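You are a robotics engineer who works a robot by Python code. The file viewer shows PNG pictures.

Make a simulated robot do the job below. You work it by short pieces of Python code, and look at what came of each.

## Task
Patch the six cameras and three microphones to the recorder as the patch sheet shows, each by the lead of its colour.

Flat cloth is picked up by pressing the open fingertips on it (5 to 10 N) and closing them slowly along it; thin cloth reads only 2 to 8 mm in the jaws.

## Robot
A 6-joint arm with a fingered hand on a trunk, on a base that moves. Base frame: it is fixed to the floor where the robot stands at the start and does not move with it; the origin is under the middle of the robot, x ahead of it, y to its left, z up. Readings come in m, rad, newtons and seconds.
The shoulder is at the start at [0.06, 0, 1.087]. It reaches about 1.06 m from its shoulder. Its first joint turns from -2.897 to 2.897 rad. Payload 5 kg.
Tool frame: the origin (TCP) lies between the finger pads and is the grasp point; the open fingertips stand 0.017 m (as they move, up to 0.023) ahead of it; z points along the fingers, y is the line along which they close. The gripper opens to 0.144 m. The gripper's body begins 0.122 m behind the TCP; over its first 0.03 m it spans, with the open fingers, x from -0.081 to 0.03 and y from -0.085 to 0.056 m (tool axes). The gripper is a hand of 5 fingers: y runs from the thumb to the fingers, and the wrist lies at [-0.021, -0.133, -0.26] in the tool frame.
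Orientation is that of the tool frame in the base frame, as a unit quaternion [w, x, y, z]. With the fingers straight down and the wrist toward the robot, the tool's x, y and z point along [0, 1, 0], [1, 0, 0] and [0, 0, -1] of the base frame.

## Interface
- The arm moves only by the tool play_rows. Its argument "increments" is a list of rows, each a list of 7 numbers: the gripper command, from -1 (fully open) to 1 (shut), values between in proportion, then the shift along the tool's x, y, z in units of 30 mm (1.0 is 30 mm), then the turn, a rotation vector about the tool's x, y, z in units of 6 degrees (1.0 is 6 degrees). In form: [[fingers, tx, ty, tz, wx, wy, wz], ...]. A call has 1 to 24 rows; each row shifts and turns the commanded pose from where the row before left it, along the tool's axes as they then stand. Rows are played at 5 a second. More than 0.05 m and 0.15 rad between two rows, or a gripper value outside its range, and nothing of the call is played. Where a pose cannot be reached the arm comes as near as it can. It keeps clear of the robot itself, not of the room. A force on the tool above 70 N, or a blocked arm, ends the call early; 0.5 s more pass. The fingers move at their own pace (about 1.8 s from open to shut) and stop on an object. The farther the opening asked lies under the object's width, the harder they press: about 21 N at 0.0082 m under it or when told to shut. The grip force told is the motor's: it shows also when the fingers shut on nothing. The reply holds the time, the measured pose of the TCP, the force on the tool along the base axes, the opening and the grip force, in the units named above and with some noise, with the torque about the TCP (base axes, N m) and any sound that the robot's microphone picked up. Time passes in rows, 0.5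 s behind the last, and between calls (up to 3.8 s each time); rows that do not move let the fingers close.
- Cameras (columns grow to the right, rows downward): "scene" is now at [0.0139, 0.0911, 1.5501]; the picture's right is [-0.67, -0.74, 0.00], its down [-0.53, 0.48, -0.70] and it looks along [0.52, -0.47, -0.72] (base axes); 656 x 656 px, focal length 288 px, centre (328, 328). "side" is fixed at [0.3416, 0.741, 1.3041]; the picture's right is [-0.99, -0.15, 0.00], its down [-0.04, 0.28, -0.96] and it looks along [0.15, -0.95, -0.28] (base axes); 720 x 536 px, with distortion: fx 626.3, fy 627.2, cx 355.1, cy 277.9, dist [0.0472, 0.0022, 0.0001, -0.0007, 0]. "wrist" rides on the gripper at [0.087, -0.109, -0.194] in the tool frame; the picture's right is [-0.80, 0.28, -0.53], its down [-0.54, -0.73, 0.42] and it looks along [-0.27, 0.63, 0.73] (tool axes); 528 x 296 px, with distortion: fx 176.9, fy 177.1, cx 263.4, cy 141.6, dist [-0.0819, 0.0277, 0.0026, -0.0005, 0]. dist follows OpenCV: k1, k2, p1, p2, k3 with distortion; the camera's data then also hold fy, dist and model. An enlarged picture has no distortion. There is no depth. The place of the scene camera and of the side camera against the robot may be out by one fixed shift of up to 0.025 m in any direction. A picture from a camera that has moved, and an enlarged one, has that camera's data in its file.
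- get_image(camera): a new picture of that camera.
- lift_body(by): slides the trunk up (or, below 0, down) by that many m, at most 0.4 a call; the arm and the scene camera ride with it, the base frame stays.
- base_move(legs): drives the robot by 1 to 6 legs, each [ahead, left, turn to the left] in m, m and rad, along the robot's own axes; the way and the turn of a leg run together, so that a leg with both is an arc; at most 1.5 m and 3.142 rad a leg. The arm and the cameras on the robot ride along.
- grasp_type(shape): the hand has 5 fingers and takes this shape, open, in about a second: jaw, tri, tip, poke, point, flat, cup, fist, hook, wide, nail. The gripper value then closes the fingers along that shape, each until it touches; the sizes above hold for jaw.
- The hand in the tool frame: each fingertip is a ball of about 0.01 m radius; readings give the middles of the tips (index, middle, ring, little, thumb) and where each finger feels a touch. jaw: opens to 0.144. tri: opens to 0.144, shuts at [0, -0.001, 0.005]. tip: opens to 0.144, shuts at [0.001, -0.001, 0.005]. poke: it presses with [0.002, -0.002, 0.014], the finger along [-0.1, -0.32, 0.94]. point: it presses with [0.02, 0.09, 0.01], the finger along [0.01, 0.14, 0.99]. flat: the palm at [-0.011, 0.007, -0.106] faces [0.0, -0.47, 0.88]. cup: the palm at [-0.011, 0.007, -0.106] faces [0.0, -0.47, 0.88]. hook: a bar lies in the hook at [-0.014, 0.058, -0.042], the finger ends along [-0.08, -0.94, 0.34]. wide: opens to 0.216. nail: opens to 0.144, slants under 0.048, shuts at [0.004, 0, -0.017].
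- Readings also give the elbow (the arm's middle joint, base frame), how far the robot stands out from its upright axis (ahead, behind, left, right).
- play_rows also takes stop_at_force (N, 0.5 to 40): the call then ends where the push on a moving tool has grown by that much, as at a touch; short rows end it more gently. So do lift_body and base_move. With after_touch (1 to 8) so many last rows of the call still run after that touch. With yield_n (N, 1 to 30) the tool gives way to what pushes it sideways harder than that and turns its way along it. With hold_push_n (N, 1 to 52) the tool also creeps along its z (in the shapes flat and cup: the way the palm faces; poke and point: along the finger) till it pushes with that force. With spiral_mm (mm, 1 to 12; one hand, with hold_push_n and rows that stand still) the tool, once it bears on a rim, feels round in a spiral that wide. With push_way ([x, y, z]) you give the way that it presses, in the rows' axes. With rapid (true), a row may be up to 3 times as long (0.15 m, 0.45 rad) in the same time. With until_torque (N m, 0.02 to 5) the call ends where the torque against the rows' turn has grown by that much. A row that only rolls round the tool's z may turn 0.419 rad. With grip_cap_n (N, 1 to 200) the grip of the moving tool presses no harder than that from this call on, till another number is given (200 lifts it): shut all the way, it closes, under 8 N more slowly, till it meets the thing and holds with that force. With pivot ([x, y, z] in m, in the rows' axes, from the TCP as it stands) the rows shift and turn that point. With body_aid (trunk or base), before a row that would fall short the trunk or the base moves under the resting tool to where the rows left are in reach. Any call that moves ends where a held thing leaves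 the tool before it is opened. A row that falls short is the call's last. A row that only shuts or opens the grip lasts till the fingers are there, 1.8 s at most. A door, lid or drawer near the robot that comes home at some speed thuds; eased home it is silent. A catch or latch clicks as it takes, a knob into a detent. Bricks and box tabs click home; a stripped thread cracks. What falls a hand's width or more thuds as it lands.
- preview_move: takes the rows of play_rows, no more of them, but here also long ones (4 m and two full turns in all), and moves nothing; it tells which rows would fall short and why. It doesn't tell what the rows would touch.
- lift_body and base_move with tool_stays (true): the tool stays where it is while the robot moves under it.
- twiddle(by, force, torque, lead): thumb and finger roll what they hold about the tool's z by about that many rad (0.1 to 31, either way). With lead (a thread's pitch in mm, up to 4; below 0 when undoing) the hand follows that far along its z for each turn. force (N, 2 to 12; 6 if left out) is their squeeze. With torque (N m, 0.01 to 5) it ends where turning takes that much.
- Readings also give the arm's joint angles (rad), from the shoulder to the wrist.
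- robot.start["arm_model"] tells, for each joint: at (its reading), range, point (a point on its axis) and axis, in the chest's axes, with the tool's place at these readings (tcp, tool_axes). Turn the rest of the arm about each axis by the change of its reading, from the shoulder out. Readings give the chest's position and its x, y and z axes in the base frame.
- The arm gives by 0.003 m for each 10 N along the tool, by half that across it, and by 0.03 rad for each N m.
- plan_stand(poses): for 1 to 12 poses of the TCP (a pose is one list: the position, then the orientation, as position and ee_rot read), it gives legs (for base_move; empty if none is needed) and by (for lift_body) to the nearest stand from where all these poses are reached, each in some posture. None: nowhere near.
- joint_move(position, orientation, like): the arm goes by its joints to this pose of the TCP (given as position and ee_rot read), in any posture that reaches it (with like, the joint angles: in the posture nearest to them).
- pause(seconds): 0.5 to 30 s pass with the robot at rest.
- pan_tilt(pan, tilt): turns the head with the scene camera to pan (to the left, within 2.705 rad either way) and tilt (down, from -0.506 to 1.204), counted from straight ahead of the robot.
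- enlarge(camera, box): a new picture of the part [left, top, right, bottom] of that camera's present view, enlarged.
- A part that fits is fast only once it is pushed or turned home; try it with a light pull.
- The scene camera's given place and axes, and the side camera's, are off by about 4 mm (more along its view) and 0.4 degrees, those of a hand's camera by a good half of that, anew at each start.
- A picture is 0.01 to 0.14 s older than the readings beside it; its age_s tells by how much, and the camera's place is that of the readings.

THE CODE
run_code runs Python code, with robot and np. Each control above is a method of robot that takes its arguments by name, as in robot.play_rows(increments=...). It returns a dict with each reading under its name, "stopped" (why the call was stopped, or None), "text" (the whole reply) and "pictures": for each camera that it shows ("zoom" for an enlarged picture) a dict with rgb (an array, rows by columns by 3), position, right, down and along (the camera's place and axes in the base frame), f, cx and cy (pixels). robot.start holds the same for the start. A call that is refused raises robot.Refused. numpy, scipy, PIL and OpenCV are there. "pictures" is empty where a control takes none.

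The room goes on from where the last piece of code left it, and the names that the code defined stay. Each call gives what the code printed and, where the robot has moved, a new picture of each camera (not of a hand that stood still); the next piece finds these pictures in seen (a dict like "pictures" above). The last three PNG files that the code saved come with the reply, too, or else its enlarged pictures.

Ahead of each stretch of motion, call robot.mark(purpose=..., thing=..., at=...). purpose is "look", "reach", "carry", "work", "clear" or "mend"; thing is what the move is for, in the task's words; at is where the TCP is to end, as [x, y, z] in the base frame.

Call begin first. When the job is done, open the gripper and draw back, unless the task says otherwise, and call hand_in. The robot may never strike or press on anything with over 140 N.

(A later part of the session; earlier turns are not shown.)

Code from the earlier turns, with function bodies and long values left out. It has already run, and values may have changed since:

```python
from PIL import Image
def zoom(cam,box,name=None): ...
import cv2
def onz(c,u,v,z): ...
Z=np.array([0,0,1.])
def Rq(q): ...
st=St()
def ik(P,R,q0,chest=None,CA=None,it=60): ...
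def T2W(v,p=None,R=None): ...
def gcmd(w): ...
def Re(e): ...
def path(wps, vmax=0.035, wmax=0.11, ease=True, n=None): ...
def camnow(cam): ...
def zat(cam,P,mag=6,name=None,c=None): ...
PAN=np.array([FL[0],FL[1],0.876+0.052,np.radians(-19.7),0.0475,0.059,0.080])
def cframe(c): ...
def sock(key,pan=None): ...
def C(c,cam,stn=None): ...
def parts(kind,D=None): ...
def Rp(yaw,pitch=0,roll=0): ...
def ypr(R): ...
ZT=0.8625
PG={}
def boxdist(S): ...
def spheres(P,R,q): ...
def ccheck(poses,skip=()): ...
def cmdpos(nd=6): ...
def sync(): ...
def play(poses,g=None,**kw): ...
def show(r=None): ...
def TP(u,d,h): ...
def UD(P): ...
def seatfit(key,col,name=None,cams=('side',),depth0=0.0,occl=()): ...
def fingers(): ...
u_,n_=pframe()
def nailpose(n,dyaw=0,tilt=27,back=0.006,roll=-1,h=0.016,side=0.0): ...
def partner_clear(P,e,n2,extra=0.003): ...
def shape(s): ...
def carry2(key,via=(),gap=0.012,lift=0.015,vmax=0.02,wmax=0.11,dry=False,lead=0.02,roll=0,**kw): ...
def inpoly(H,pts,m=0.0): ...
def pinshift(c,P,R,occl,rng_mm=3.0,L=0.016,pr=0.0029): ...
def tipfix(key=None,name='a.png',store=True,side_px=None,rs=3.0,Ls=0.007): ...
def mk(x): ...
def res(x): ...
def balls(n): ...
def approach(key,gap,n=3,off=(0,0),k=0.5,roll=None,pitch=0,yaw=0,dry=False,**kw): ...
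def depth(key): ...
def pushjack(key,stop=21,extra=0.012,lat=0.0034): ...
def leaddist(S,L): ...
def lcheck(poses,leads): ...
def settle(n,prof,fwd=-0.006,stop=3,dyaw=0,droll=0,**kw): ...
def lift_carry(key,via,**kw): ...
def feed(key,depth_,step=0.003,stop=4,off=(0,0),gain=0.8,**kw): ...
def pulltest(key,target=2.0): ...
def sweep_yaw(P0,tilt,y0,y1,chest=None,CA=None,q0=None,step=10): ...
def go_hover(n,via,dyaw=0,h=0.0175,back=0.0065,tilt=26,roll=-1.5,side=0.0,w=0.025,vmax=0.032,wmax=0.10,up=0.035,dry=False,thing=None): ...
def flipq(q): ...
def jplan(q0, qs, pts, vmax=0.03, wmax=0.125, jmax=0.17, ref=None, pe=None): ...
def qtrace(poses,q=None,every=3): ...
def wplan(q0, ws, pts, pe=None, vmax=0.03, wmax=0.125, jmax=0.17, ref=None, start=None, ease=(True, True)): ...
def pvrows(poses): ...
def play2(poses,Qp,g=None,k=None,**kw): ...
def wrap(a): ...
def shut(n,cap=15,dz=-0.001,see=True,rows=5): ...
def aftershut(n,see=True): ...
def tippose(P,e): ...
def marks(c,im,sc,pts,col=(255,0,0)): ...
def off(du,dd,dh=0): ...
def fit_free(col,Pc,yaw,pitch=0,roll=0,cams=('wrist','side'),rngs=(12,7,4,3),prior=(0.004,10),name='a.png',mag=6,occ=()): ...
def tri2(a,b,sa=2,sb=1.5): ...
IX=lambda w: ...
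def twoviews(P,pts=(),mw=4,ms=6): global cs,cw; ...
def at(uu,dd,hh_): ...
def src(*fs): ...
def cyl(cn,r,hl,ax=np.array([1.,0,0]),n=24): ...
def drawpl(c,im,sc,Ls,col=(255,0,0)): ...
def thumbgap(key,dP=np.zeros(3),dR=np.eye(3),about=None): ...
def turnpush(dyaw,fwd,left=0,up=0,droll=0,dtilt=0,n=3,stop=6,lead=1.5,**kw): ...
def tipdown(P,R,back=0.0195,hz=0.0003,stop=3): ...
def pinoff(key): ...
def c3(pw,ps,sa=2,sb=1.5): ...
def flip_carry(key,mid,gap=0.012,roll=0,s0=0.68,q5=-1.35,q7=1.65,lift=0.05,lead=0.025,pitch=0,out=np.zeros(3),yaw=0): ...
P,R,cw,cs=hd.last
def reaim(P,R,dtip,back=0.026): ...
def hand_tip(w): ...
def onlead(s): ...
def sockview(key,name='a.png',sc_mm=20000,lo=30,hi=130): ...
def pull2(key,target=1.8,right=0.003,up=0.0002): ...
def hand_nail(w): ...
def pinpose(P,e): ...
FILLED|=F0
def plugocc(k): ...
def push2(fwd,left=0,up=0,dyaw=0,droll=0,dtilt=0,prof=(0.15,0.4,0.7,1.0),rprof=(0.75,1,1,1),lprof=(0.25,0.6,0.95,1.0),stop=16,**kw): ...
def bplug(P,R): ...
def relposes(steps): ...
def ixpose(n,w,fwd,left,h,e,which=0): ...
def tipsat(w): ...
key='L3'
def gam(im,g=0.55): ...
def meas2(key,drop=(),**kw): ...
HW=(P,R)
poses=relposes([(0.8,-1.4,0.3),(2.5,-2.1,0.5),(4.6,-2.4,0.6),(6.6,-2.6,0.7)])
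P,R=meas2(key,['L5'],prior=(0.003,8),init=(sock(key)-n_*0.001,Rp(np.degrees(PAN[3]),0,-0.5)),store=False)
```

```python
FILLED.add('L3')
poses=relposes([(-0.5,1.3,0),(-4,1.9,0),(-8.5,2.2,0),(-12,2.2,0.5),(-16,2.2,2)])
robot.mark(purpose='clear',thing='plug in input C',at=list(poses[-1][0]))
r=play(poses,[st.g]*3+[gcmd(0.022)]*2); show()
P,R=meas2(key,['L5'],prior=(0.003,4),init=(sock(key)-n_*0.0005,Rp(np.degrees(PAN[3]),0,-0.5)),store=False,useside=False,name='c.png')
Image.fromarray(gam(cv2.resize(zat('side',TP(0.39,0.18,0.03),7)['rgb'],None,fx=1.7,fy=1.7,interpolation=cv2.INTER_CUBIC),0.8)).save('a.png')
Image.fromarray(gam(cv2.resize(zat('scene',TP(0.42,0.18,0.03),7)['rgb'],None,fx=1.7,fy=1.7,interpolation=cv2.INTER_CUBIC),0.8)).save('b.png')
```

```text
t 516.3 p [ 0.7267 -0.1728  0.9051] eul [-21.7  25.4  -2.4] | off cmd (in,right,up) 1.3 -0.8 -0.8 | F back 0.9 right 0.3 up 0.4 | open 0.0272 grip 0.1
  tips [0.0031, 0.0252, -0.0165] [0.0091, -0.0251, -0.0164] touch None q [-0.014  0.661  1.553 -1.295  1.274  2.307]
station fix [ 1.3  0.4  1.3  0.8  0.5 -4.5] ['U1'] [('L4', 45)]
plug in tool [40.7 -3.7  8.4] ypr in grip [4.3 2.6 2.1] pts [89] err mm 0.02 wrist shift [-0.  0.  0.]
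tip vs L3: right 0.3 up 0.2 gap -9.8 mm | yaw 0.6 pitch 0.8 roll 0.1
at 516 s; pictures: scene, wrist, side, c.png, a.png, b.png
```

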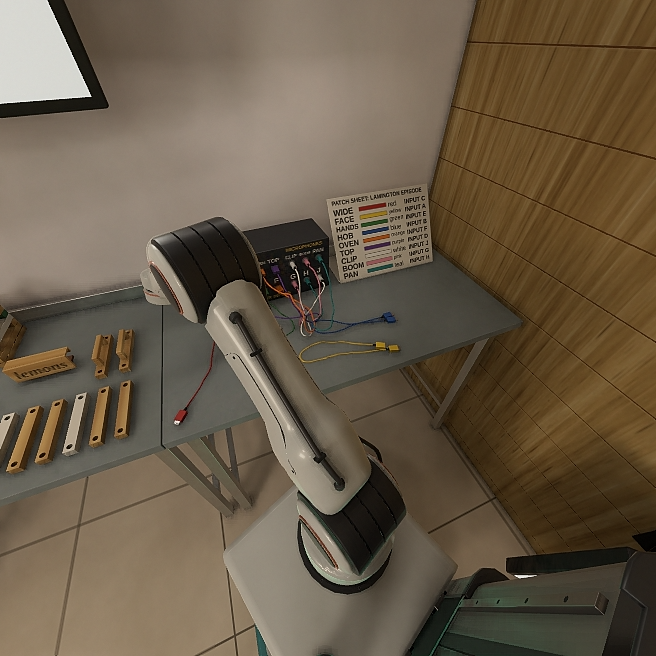

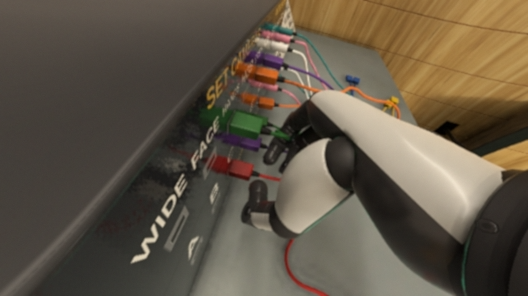

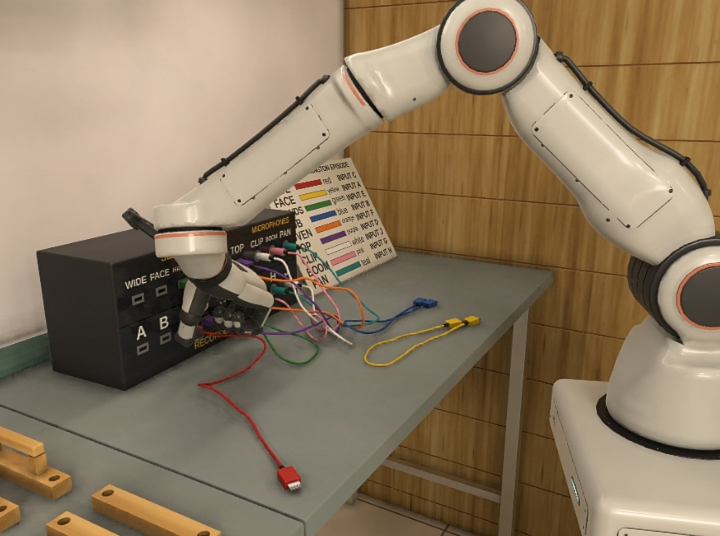

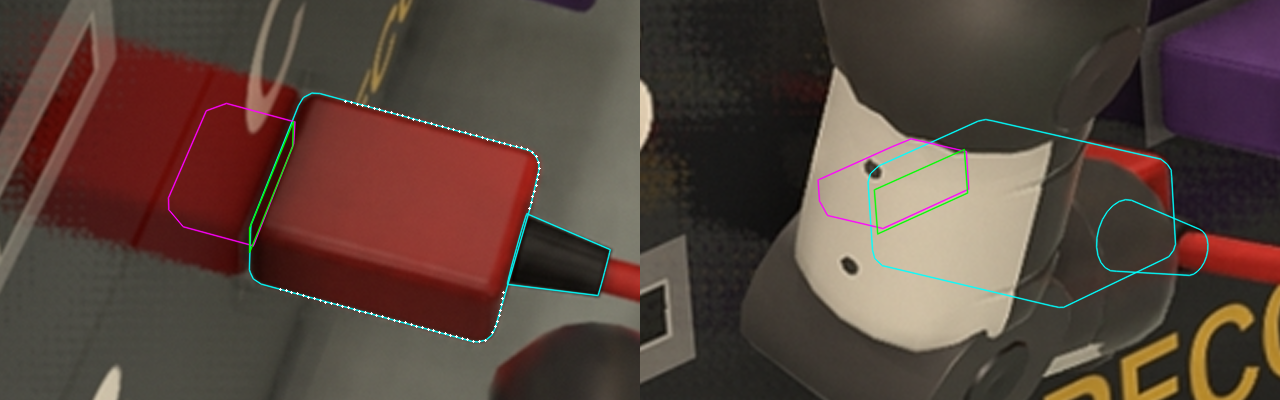

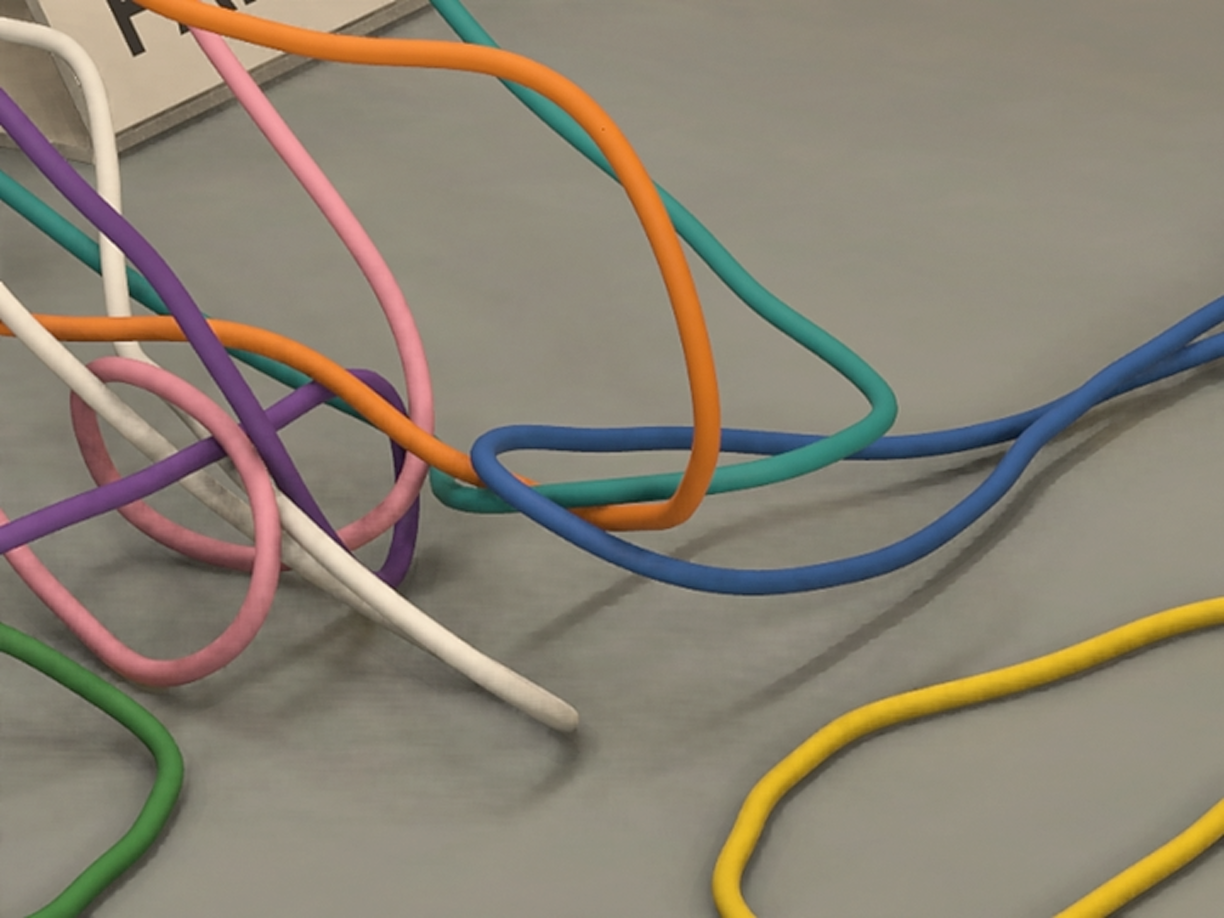

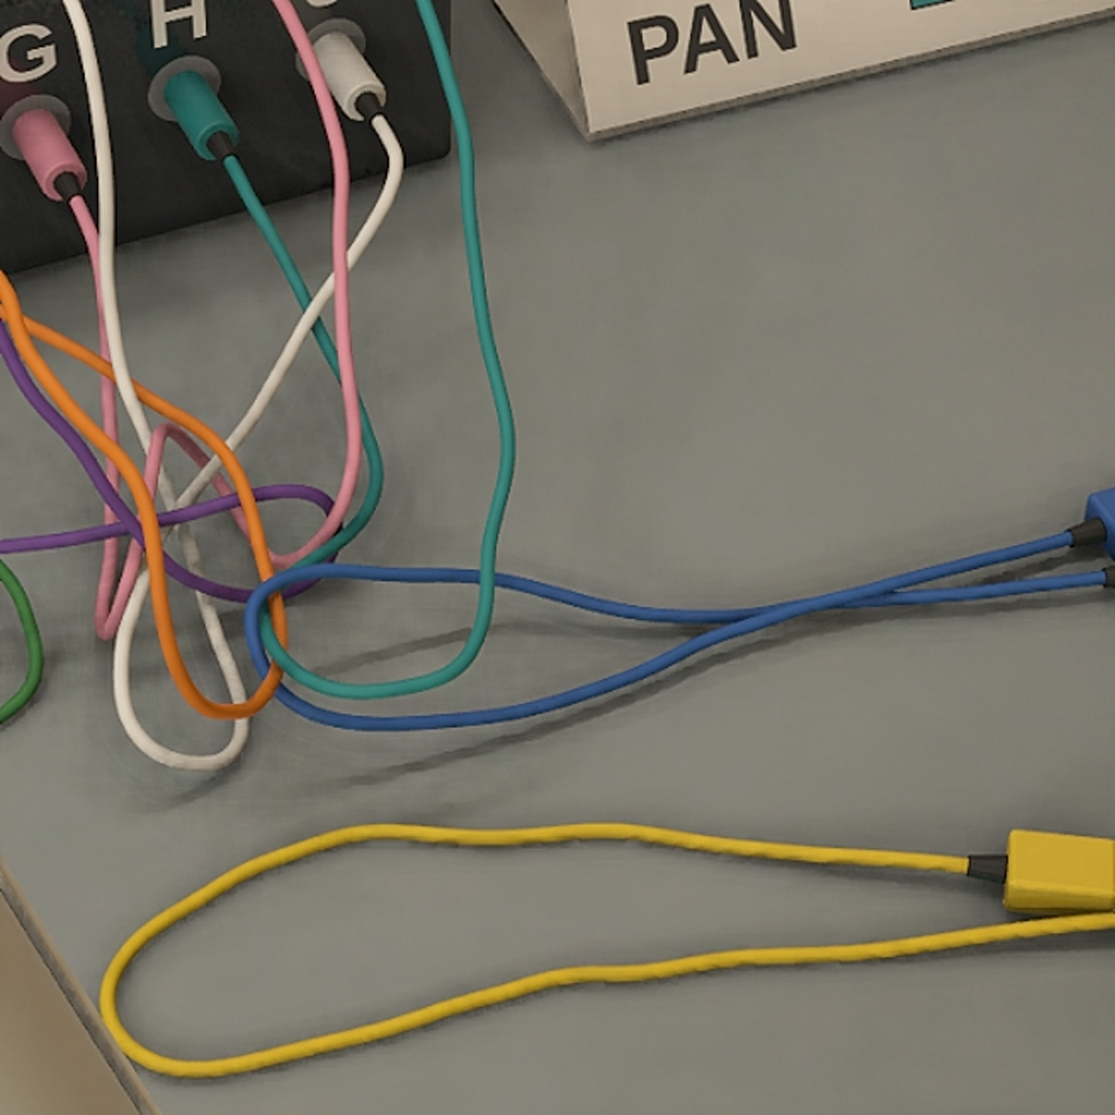

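```python
zs=zat('side',TP(0.57,0.29,0.006),7); cs=C(zs,'side'); zc=zat('scene',TP(0.57,0.29,0.006),10); cc=C(zc,'scene')
Image.fromarray(gam(cv2.resize(zs['rgb'],None,fx=1.5,fy=1.5,interpolation=cv2.INTER_CUBIC),0.8)).save('a.png')
Image.fromarray(gam(cv2.resize(zc['rgb'],None,fx=1.5,fy=1.5,interpolation=cv2.INTER_CUBIC),0.8)).save('b.png')
```

```text
at 516 s; pictures: a.png, b.png
```

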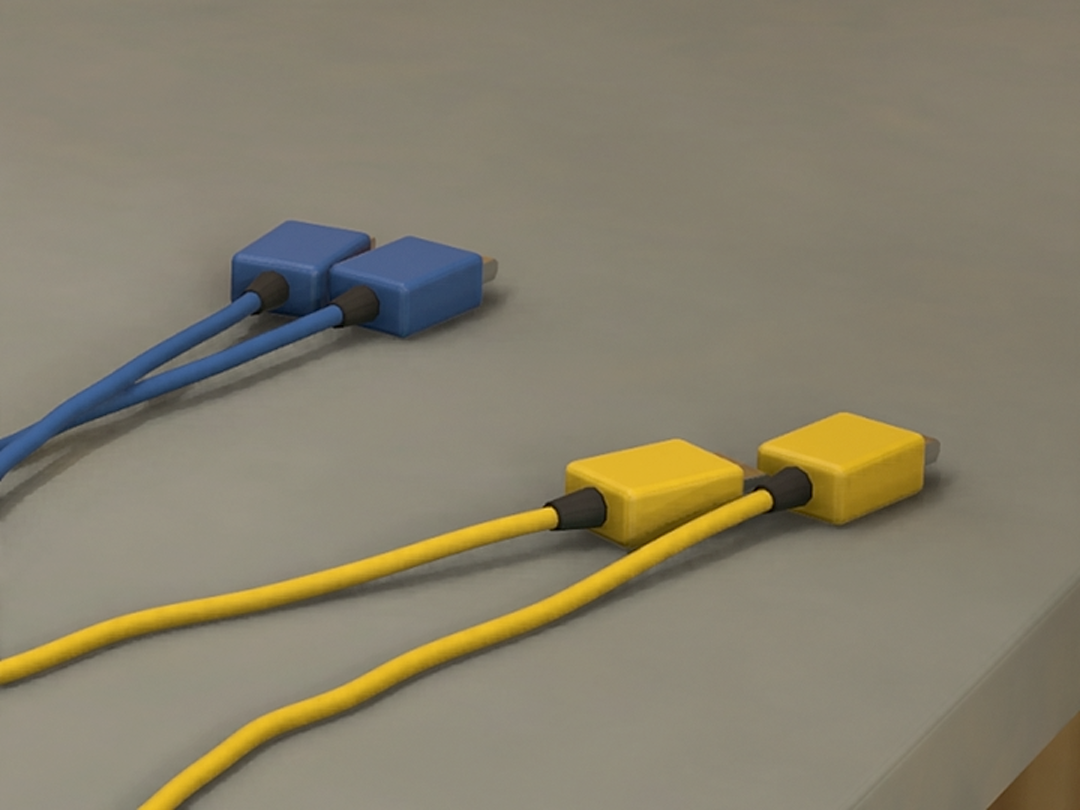

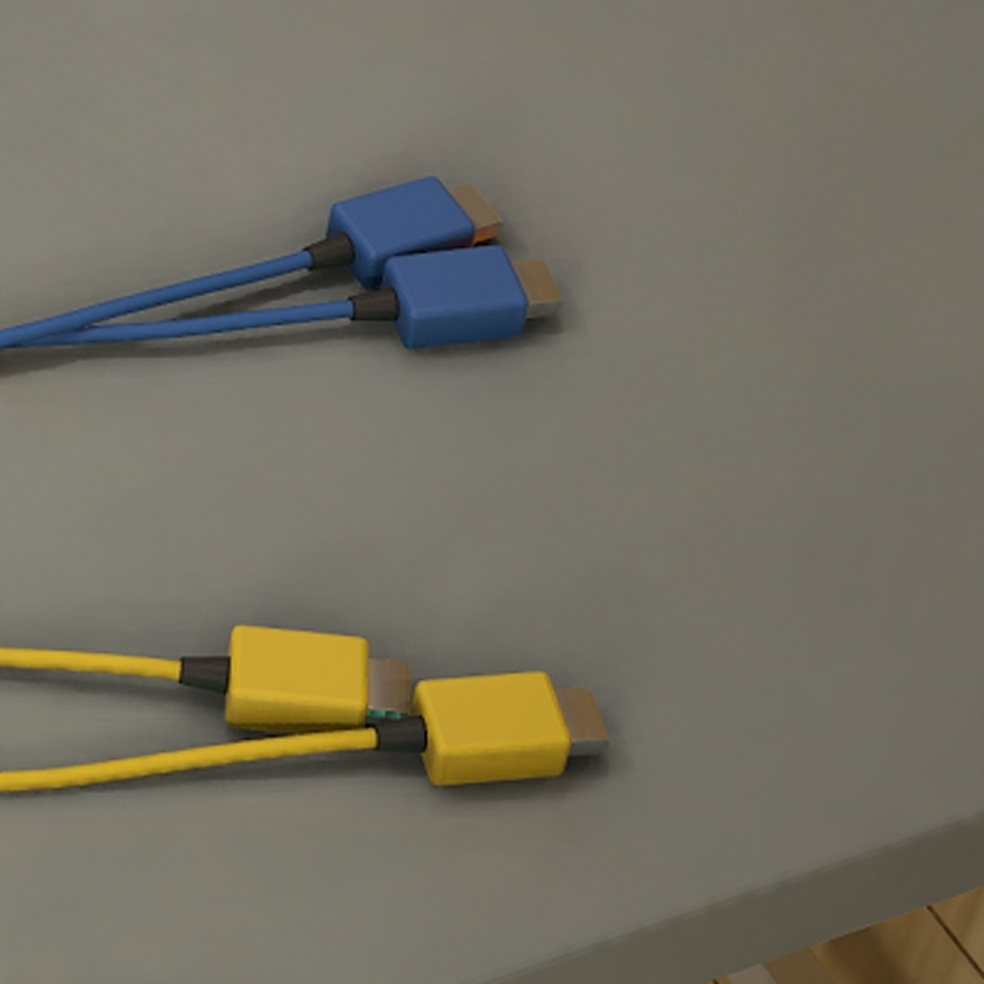

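```python
def fromcorners(c,pts,sc=1.5,h=0.0117):
    X=np.array([onz(c,(x+.5)/sc-.5,(y+.5)/sc-.5,ZT+h) for x,y in pts]); Pc=X.mean(0); f=(X[1]+X[2]-X[0]-X[3])/2
    return [np.r_[Pc[:2],ZT+0.0057],np.degrees(np.arctan2(f[1],f[0]))],np.linalg.norm(f)
for nn,pts,ps in (('blue1',[(333,205),(435,176),(475,225),(372,256)],[(233,257),(289,220),(372,234),(320,272)]),('blue2',[(387,258),(502,247),(526,303),(410,317)],[(332,270),(405,236),(483,252),(405,288)]),
  ('yellow1',[(234,626),(366,637),(365,692),(230,679)],[(567,465),(679,438),(743,466),(630,495)]),('yellow2',[(417,682),(547,672),(567,737),(435,750)],[(760,447),(843,411),(926,434),(841,472)])):
    a,L=fromcorners(cc,pts); b,L2=fromcorners(cs,ps); PG[nn]=[(a[0]*2+b[0])/3,(a[1]*2+b[1])/3]; print(nn,UD(a[0]).round(4),round(a[1],1),round(L,4),'| side',UD(b[0]).round(4),round(b[1],1),round(L2,4))
Pc,y=PG['blue1']; print('blue2 in blue1 frame',(Rp(y).T@(PG['blue2'][0]-Pc)*1000).round(1))
for yw in (-100,-110,-120):
    P,e=nailpose('blue1',yw-y,h=0.0125); q,err=ik(P,Re(e),np.array([0.9,0.5,0,1.7,-1.0,1.8,2.6])); print(yw,q.round(2),err)
```

```text
blue1 [0.5895 0.2358 0.0057] -110.4 0.0266 | side [0.5885 0.2363 0.0057] -109.8 0.028
blue2 [0.5889 0.2589 0.0057] -123.7 0.0267 | side [0.5889 0.2585 0.0057] -119.4 0.0288
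yellow1 [0.4996 0.3414 0.0057] -139.2 0.0271 | side [0.4982 0.343  0.0057] -137.8 0.0276
yellow2 [0.5284 0.3689 0.0057] -126.0 0.0272 | side [0.5278 0.3694 0.0057] -124.5 0.0281
blue2 in blue1 frame [  0.2 -22.8   0. ]
-100 [ 0.71  0.87  0.    1.33 -1.21  1.73  2.51] 5.999954319023425e-06
-110 [ 0.73  0.96  0.    1.17 -1.21  1.92  2.48] 8.036057093835573e-05
-120 [ 0.75  1.05  0.    0.99 -1.24  2.12  2.44] 2.8917970611960845e-05
at 516 s; pictures: none, as the robot has not moved
```

```python
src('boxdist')
n='blue1'; e=[-110,26,0.5]
P2=ixpose(n,0.085,0.0087,-0.0085,0.031,e)
wps=[pinpose(TP(0.135,0.062,0.07),[-22,25,-2.4]),pinpose(TP(0.135,0.115,0.11),[-26,25,-2]),pinpose(TP(0.22,0.20,0.175),[-48,25,-1]),pinpose(TP(0.42,0.235,0.165),[-82,26,0]),(P2+Z*0.05,[-107,26,0.5]),(P2+Z*0.008,e),(P2,e)]
poses=path(wps,vmax=0.036,wmax=0.11); ccheck(poses[2:]); _=qtrace(poses,every=2); print(len(poses))
Pe=P2+Rp(-110)@[0,0.046,0]-Z*0.01; ccheck([poses[-1],(Pe,Re(e))])
print(pvrows(poses[:24]))
```

```text
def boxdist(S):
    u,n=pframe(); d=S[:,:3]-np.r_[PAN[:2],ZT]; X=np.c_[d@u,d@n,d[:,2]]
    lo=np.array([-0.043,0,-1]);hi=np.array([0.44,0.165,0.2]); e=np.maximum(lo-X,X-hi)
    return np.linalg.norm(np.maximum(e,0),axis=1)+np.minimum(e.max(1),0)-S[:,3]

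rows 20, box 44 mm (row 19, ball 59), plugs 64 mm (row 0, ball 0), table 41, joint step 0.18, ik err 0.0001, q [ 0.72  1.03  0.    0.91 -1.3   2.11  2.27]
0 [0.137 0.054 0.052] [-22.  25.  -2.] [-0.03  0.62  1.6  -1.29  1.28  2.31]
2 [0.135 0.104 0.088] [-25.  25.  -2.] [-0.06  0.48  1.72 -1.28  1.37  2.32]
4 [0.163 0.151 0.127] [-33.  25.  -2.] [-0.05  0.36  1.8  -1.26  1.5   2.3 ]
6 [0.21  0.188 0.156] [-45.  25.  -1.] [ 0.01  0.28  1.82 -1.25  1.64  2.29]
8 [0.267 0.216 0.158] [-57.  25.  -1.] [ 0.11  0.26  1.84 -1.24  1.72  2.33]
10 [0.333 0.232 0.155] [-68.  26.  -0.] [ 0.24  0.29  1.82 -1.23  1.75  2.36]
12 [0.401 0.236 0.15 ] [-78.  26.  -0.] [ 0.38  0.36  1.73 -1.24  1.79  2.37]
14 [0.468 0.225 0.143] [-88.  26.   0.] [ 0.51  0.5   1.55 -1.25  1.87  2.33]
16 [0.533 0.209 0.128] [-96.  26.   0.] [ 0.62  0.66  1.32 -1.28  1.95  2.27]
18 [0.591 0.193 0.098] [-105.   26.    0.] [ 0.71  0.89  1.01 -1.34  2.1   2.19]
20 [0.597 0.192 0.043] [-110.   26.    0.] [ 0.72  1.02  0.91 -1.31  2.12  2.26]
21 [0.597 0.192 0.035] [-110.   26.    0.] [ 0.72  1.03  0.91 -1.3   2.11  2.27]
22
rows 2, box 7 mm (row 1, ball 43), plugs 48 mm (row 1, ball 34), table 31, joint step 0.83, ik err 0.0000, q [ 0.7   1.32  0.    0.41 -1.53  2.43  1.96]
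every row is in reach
at 516 s; pictures: scene, wrist, side
```

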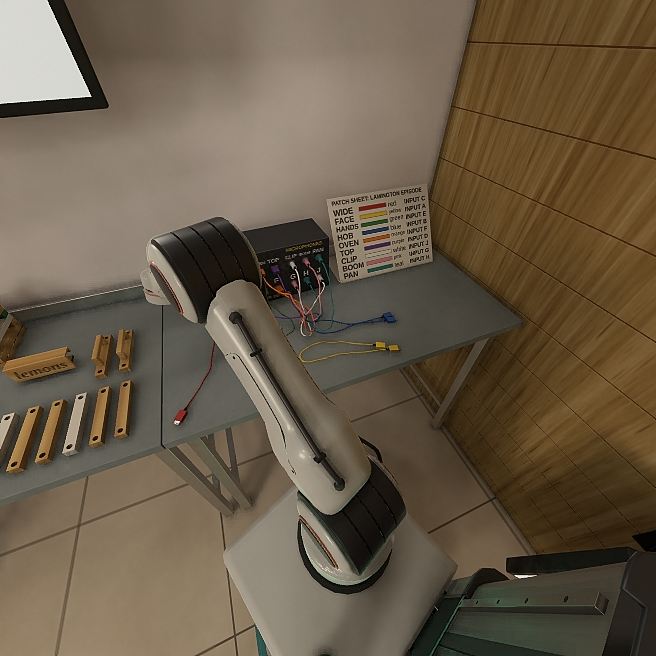

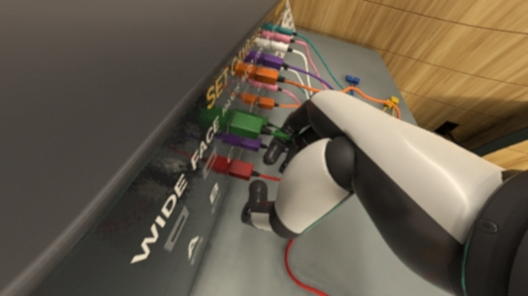

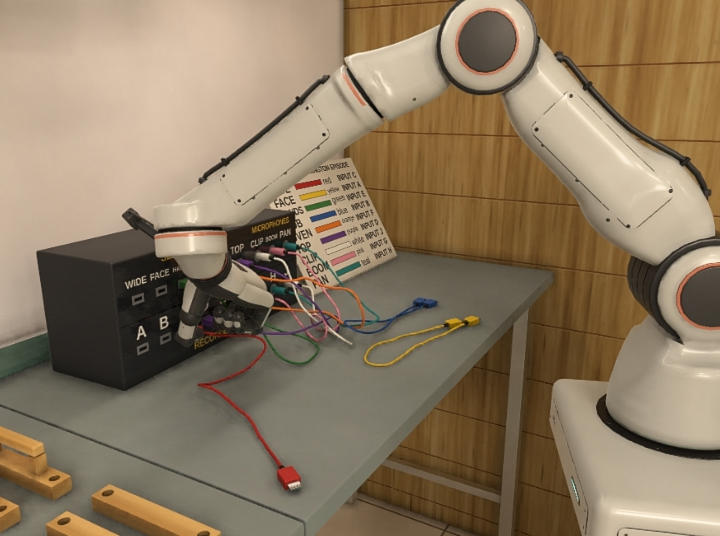

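```python
for (uu,dd) in ((0.585,0.30),(0.50,0.342),(0.528,0.369)):
  for yw in (-125,-135,-145):
    P,e_=pinpose(TP(uu,dd,0.0125),[yw,26,-1.5]); q,err=ik(P,Re(e_),np.array([0.73,0.96,0,1.17,-1.21,1.92,2.48])); S=spheres(P,Re(e_),q); print(uu,dd,yw,q.round(2),round(err,4),'box',round(boxdist(S).min()*1000))
```

```text
0.585 0.3 -125 [ 0.81  0.92  0.    1.23 -1.14  2.01  2.57] 0.0 box 84
0.585 0.3 -135 [ 0.84  1.    0.    1.09 -1.16  2.17  2.56] 0.0 box 79
0.585 0.3 -145 [ 0.88  1.08  0.    0.94 -1.18  2.35  2.54] 0.0 box 91
0.5 0.342 -125 [ 0.72  0.73  0.    1.58 -1.01  1.85  2.78] 0.0 box 124
0.5 0.342 -135 [ 0.76  0.79  0.    1.48 -0.97  1.96  2.8 ] 0.0 box 112
0.5 0.342 -145 [ 0.8   0.83  0.    1.39 -0.94  2.06  2.84] 0.0 box 105
0.528 0.369 -125 [ 0.78  0.7   0.    1.63 -1.02  1.8   2.78] 0.0 box 152
0.528 0.369 -135 [ 0.82  0.76  0.    1.53 -0.99  1.91  2.8 ] 0.0 box 139
0.528 0.369 -145 [ 0.86  0.81  0.    1.44 -0.95  2.01  2.83] 0.0 box 133
at 516 s; pictures: none, as the robot has not moved
```

```python
robot.mark(purpose='reach',thing='blue lead, first plug',at=list(P2))
gs=[gcmd(0.024)]*6+[gcmd(w) for w in np.linspace(0.03,0.085,8)]+[gcmd(0.085)]*(len(poses)-14)
r=play(poses,gs); show()
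ims=[seatfit('L3','red'),seatfit('L4','purple'),seatfit('U3','green')]
Image.fromarray(np.concatenate(ims,1)).save('c.png')
twoviews(PG['blue1'][0]+Rp(-110)@[0.005,-0.012,0.008],[],7,12); print(np.round(np.array(balls('blue1'))*1000,1))
```

```text
t 521.8 p [ 0.4304 -0.5569  0.8891] eul [-110.1   25.7    0.5] | off cmd (in,right,up) -3.9 0.5 -5.5 | F back -0.4 right 0.1 up 3.1 | open 0.0864 grip 0.2
  tips [-0.0004, 0.0522, 0.0069] [0.0004, -0.054, 0.0056] touch [[-0.0069, 0.0558, 0.0162], None, None, None, None] q [ 0.723  1.031  0.923 -1.292  2.093  2.285]
L3 red gap to panel 0.6 mm, right 0.0 up 0.3, yaw -0.7 pitch -0.7 roll 0.8 [97]
L4 purple gap to panel 0.4 mm, right 0.0 up 0.2, yaw -0.3 pitch 0.9 roll 0.5 [92]
U3 green gap to panel 0.8 mm, right 0.0 up 0.1, yaw -0.2 pitch 1.9 roll -0.0 [97]
[[ 10.4 -11.8  22.6]
 [  9.9  94.3  25. ]]
at 522 s; pictures: scene, wrist, side, c.png, a.png, b.png
```

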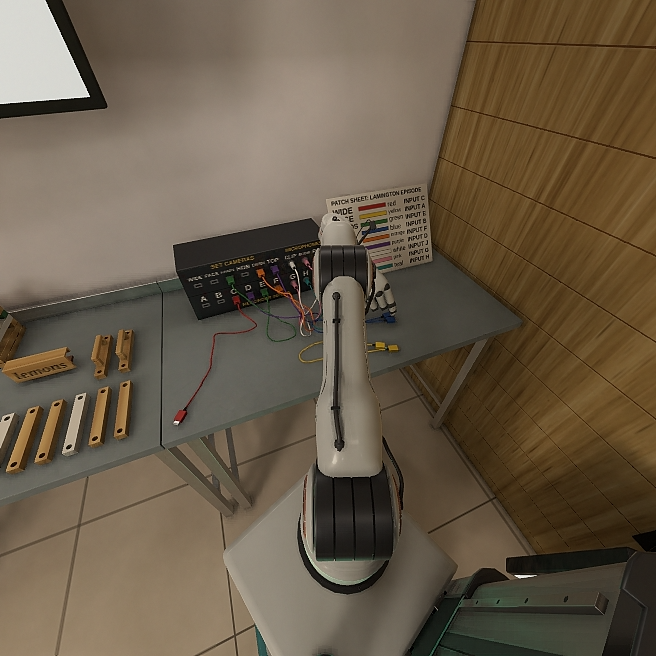

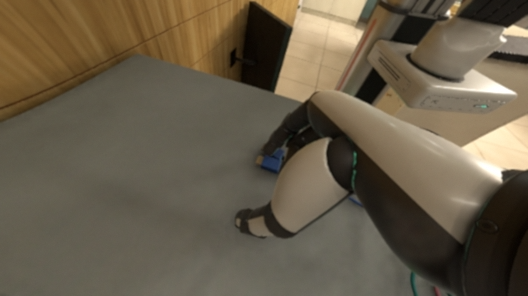

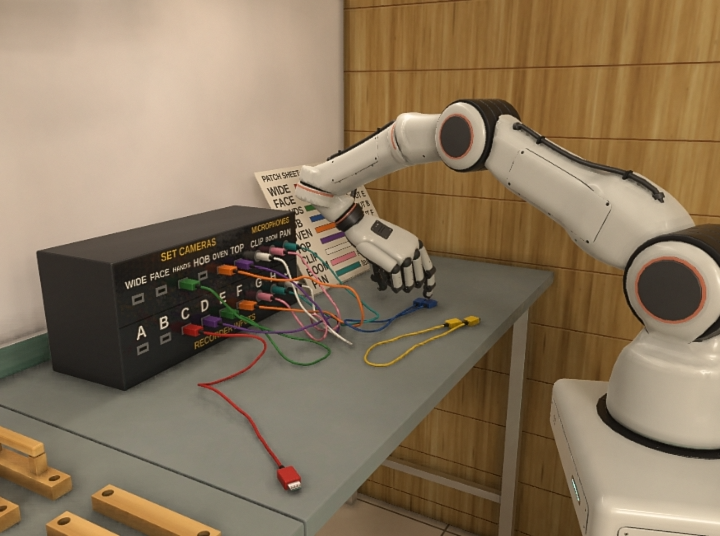

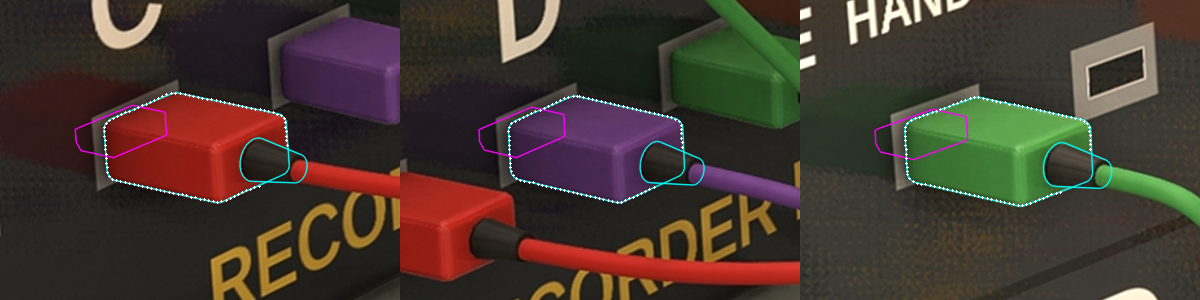

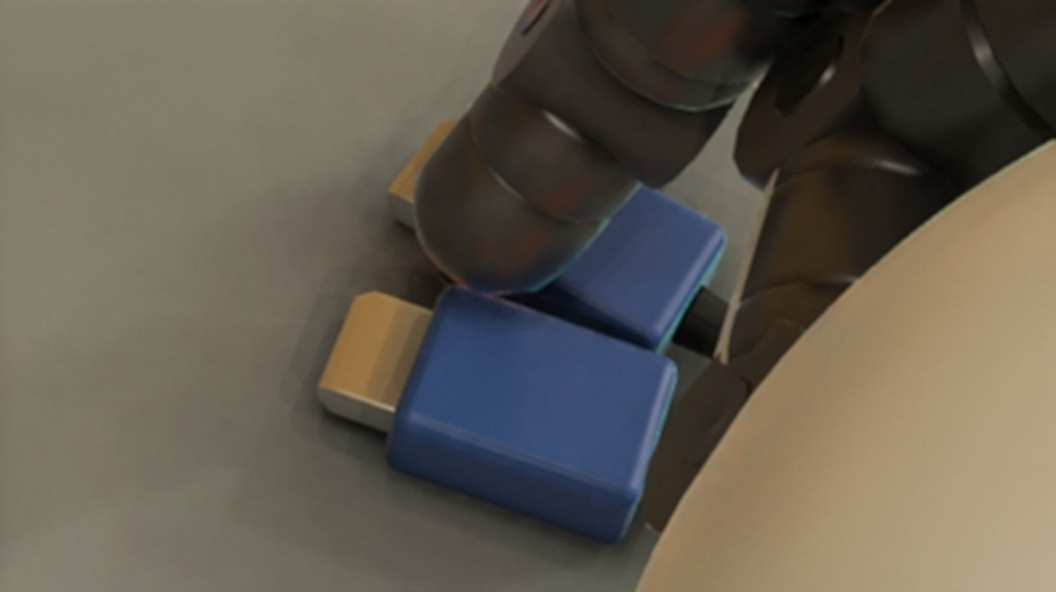

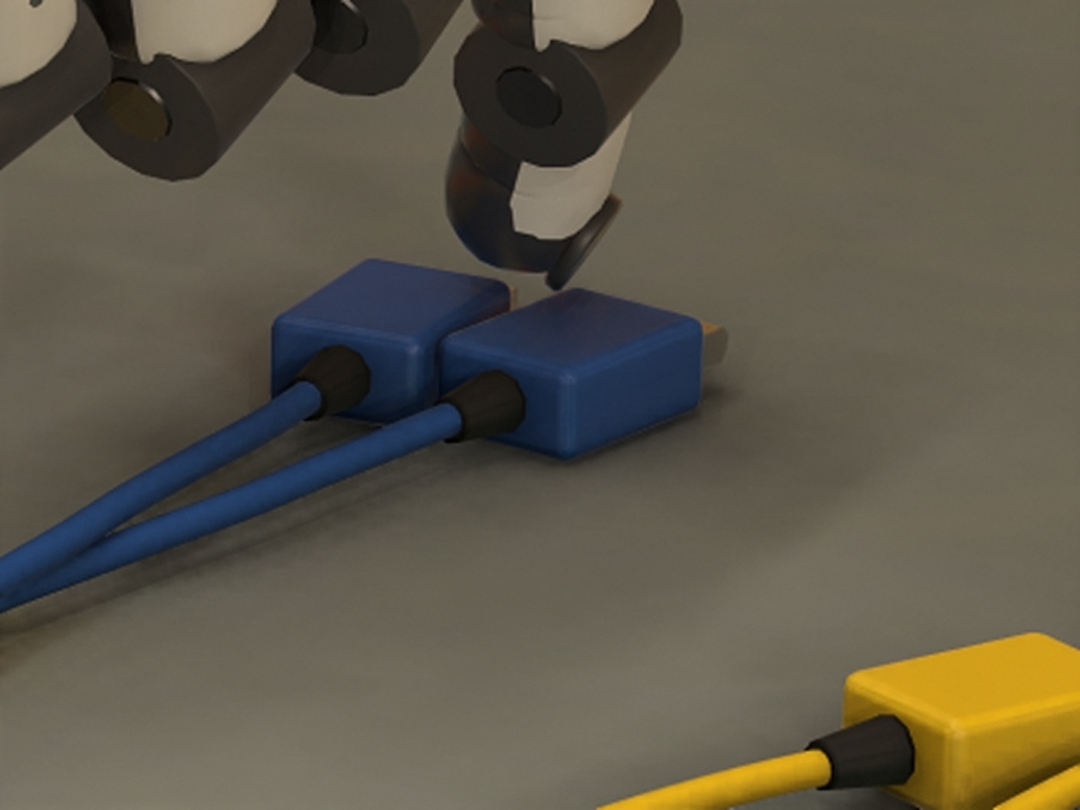

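```python
c1=camnow('wrist'); c0=st.r['pictures']['wrist'] if 'wrist' in st.r.get('pictures',{}) else None
print(c1['position'], None if c0 is None else c0['position'], T2W([0.087,-0.109,-0.194]))
def toolnow():
    c=camnow('wrist'); M=cframe(c); R=M@CW_R.T; return np.array(c['position'])-R@CW_P,R
s0=robot.start; R0=Rq(s0['ee_rot']); p0=np.array(s0['position']); cw0=s0['pictures']['wrist']
CW_R=R0.T@cframe(cw0); CW_P=R0.T@(np.array(cw0['position'])-p0); print(CW_P)
pn,Rn=toolnow(); print('now - reading',((pn-st.p)*1000).round(1),'now - cmd',((pn-st.cp)*1000).round(1))
a,L=fromcorners(cw,[(672,363),(447,288),(405,420),(640,497)][::-1],sc=2); print(UD(a[0]).round(4),a[1],L)
Pc,R=fit_free('blue',PG['blue1'][0],PG['blue1'][1],0,0,name='c.png',rngs=(7,4,3),occ=[PG['blue2'][0]+(parts('hdmi')['body']+[0.014,0,0])@Rp(PG['blue2'][1]).T])
B=pn+Rn@np.array(st.r['fingertips'][0]); print('ball in Q frame',(Rp(ypr(R)[0]).T@(B-Pc)*1000).round(1),'h',B[2]-ZT)
```

```text
[ 0.534  -0.5866  1.1038] None [ 0.5333 -0.5879  1.1025]
[ 0.0861 -0.1107 -0.1946]
now - reading [-1.3  0.9  1.2] now - cmd [-5.1  1.8 -4.3]
[0.5886 0.2354 0.0057] -109.78491757397643 0.02634783426938894
blue centre [0.5889 0.2358 0.0064] ypr [-110.9    0.2   -0. ] [76, 46] 0.02
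ball in Q frame [ 10.6 -13.4  17.5] h 0.0238455605422363
at 522 s; pictures: c.png
```

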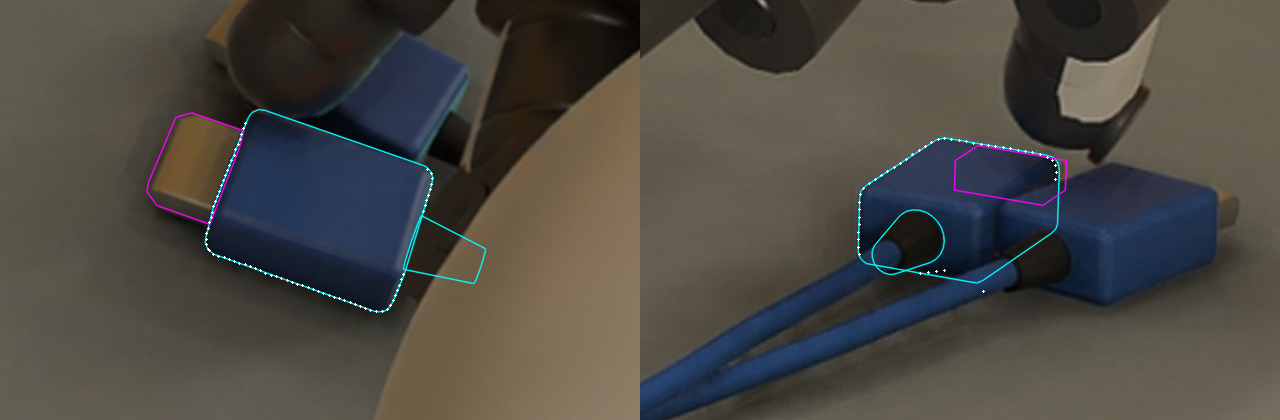

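```python
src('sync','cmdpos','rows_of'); print(st.r['text']); print(st.cp, cmdpos())
```

```text
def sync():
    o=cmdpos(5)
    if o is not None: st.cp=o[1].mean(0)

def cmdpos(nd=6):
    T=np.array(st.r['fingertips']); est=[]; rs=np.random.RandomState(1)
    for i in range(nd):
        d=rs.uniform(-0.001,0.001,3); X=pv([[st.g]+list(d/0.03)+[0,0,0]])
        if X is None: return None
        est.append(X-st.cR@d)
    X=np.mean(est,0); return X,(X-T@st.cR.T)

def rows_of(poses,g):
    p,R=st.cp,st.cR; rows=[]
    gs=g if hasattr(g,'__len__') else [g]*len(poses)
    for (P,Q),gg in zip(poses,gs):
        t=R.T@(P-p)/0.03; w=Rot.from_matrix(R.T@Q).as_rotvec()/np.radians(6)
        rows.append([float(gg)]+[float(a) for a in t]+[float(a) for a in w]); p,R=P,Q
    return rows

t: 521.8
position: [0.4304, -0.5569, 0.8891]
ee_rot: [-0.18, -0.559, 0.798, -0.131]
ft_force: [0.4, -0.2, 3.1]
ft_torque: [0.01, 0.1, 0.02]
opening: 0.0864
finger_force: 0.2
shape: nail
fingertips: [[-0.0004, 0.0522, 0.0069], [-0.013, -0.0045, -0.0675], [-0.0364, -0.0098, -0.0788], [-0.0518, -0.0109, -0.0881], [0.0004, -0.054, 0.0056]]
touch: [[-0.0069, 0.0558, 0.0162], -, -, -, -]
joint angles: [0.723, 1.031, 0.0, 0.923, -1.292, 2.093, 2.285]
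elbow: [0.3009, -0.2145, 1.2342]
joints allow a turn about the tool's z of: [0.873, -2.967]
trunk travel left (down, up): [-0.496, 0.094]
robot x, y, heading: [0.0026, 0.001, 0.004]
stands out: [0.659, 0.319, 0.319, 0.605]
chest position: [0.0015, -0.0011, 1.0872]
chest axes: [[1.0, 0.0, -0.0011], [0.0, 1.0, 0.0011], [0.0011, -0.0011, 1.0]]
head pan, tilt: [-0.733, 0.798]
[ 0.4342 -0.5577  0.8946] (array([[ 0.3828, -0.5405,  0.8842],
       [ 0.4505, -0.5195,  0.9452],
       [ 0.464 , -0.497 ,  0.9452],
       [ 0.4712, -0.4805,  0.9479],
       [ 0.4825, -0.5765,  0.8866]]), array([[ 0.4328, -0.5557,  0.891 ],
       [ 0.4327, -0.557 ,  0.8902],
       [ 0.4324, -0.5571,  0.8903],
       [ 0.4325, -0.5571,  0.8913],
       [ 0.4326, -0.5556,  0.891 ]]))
at 522 s; pictures: scene, wrist, side
```

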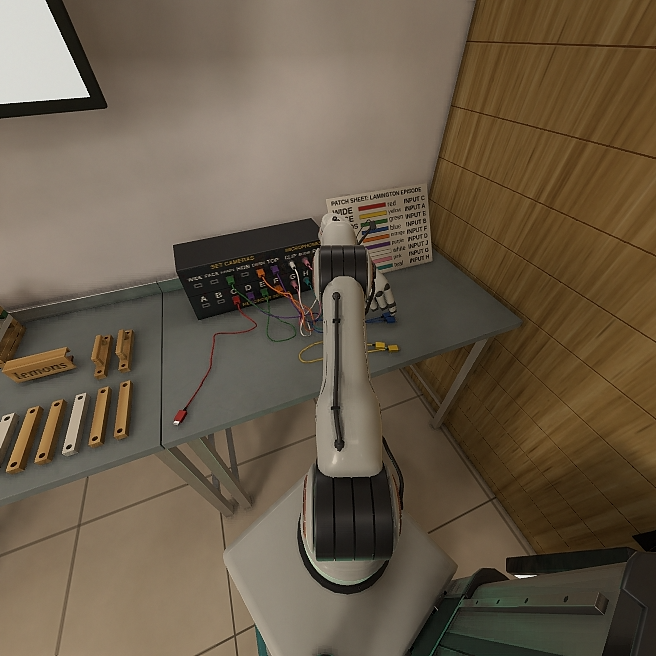

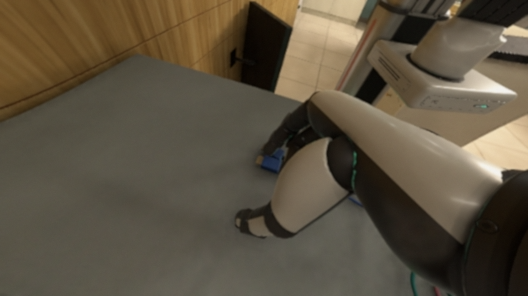

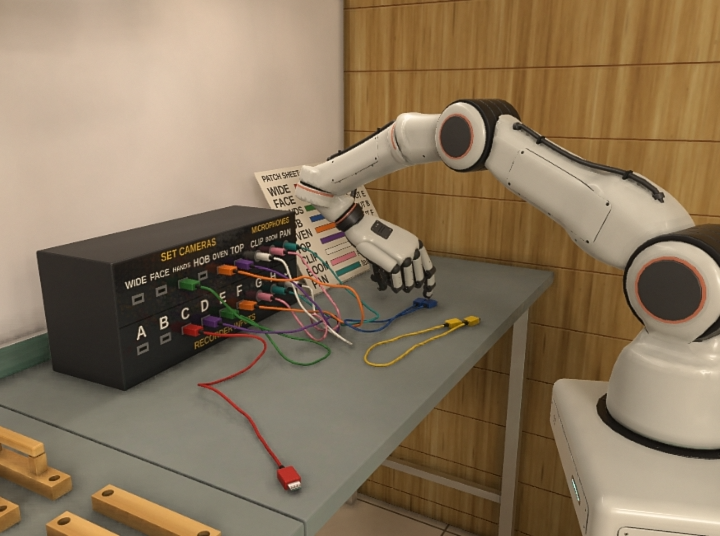

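```python
sync(); PG['blue1']=[np.r_[Pc[:2],ZT+0.0057],-110.9]; RQ=Rp(-110.9)
def qmove(steps,RQ): return [(st.cp+RQ@np.array(s[:3])/1000,st.cR) for s in steps]
r=play(qmove([(0,0.5,1.8),(0,2.5,1.8),(0,2.8,1.2)],RQ)); show()
def ballnow(n,i=0):
    pn,Rn=toolnow(); Pc,y=PG[n]; B=pn+Rn@np.array(st.r['fingertips'][i]); b=Rp(y).T@(B-Pc); b[2]=B[2]-ZT; return b
print(ballnow('blue1')*1000, np.round(np.array(balls('blue1'))*1000,1))
twoviews(PG['blue1'][0]+Rp(-110)@[0.005,-0.012,0.008],[],7,14)
```

```text
t 522.6 p [ 0.4338 -0.5557  0.8905] eul [-110.2   25.8    0.6] | off cmd (in,right,up) -1.9 -1.2 -1.5 | F back 1.0 right 0.5 up -0.5 | open 0.0869 grip 0.0
  tips [-0.0002, 0.0529, 0.0049] [0.0004, -0.054, 0.0056] touch None q [ 0.721  1.04   0.904 -1.297  2.108  2.272]
[  9.8235 -11.7735  26.8951] [[ 7.8 -9.8 25.8]
 [ 6.8 97.1 26.5]]
at 523 s; pictures: scene, wrist, side, a.png, b.png
```

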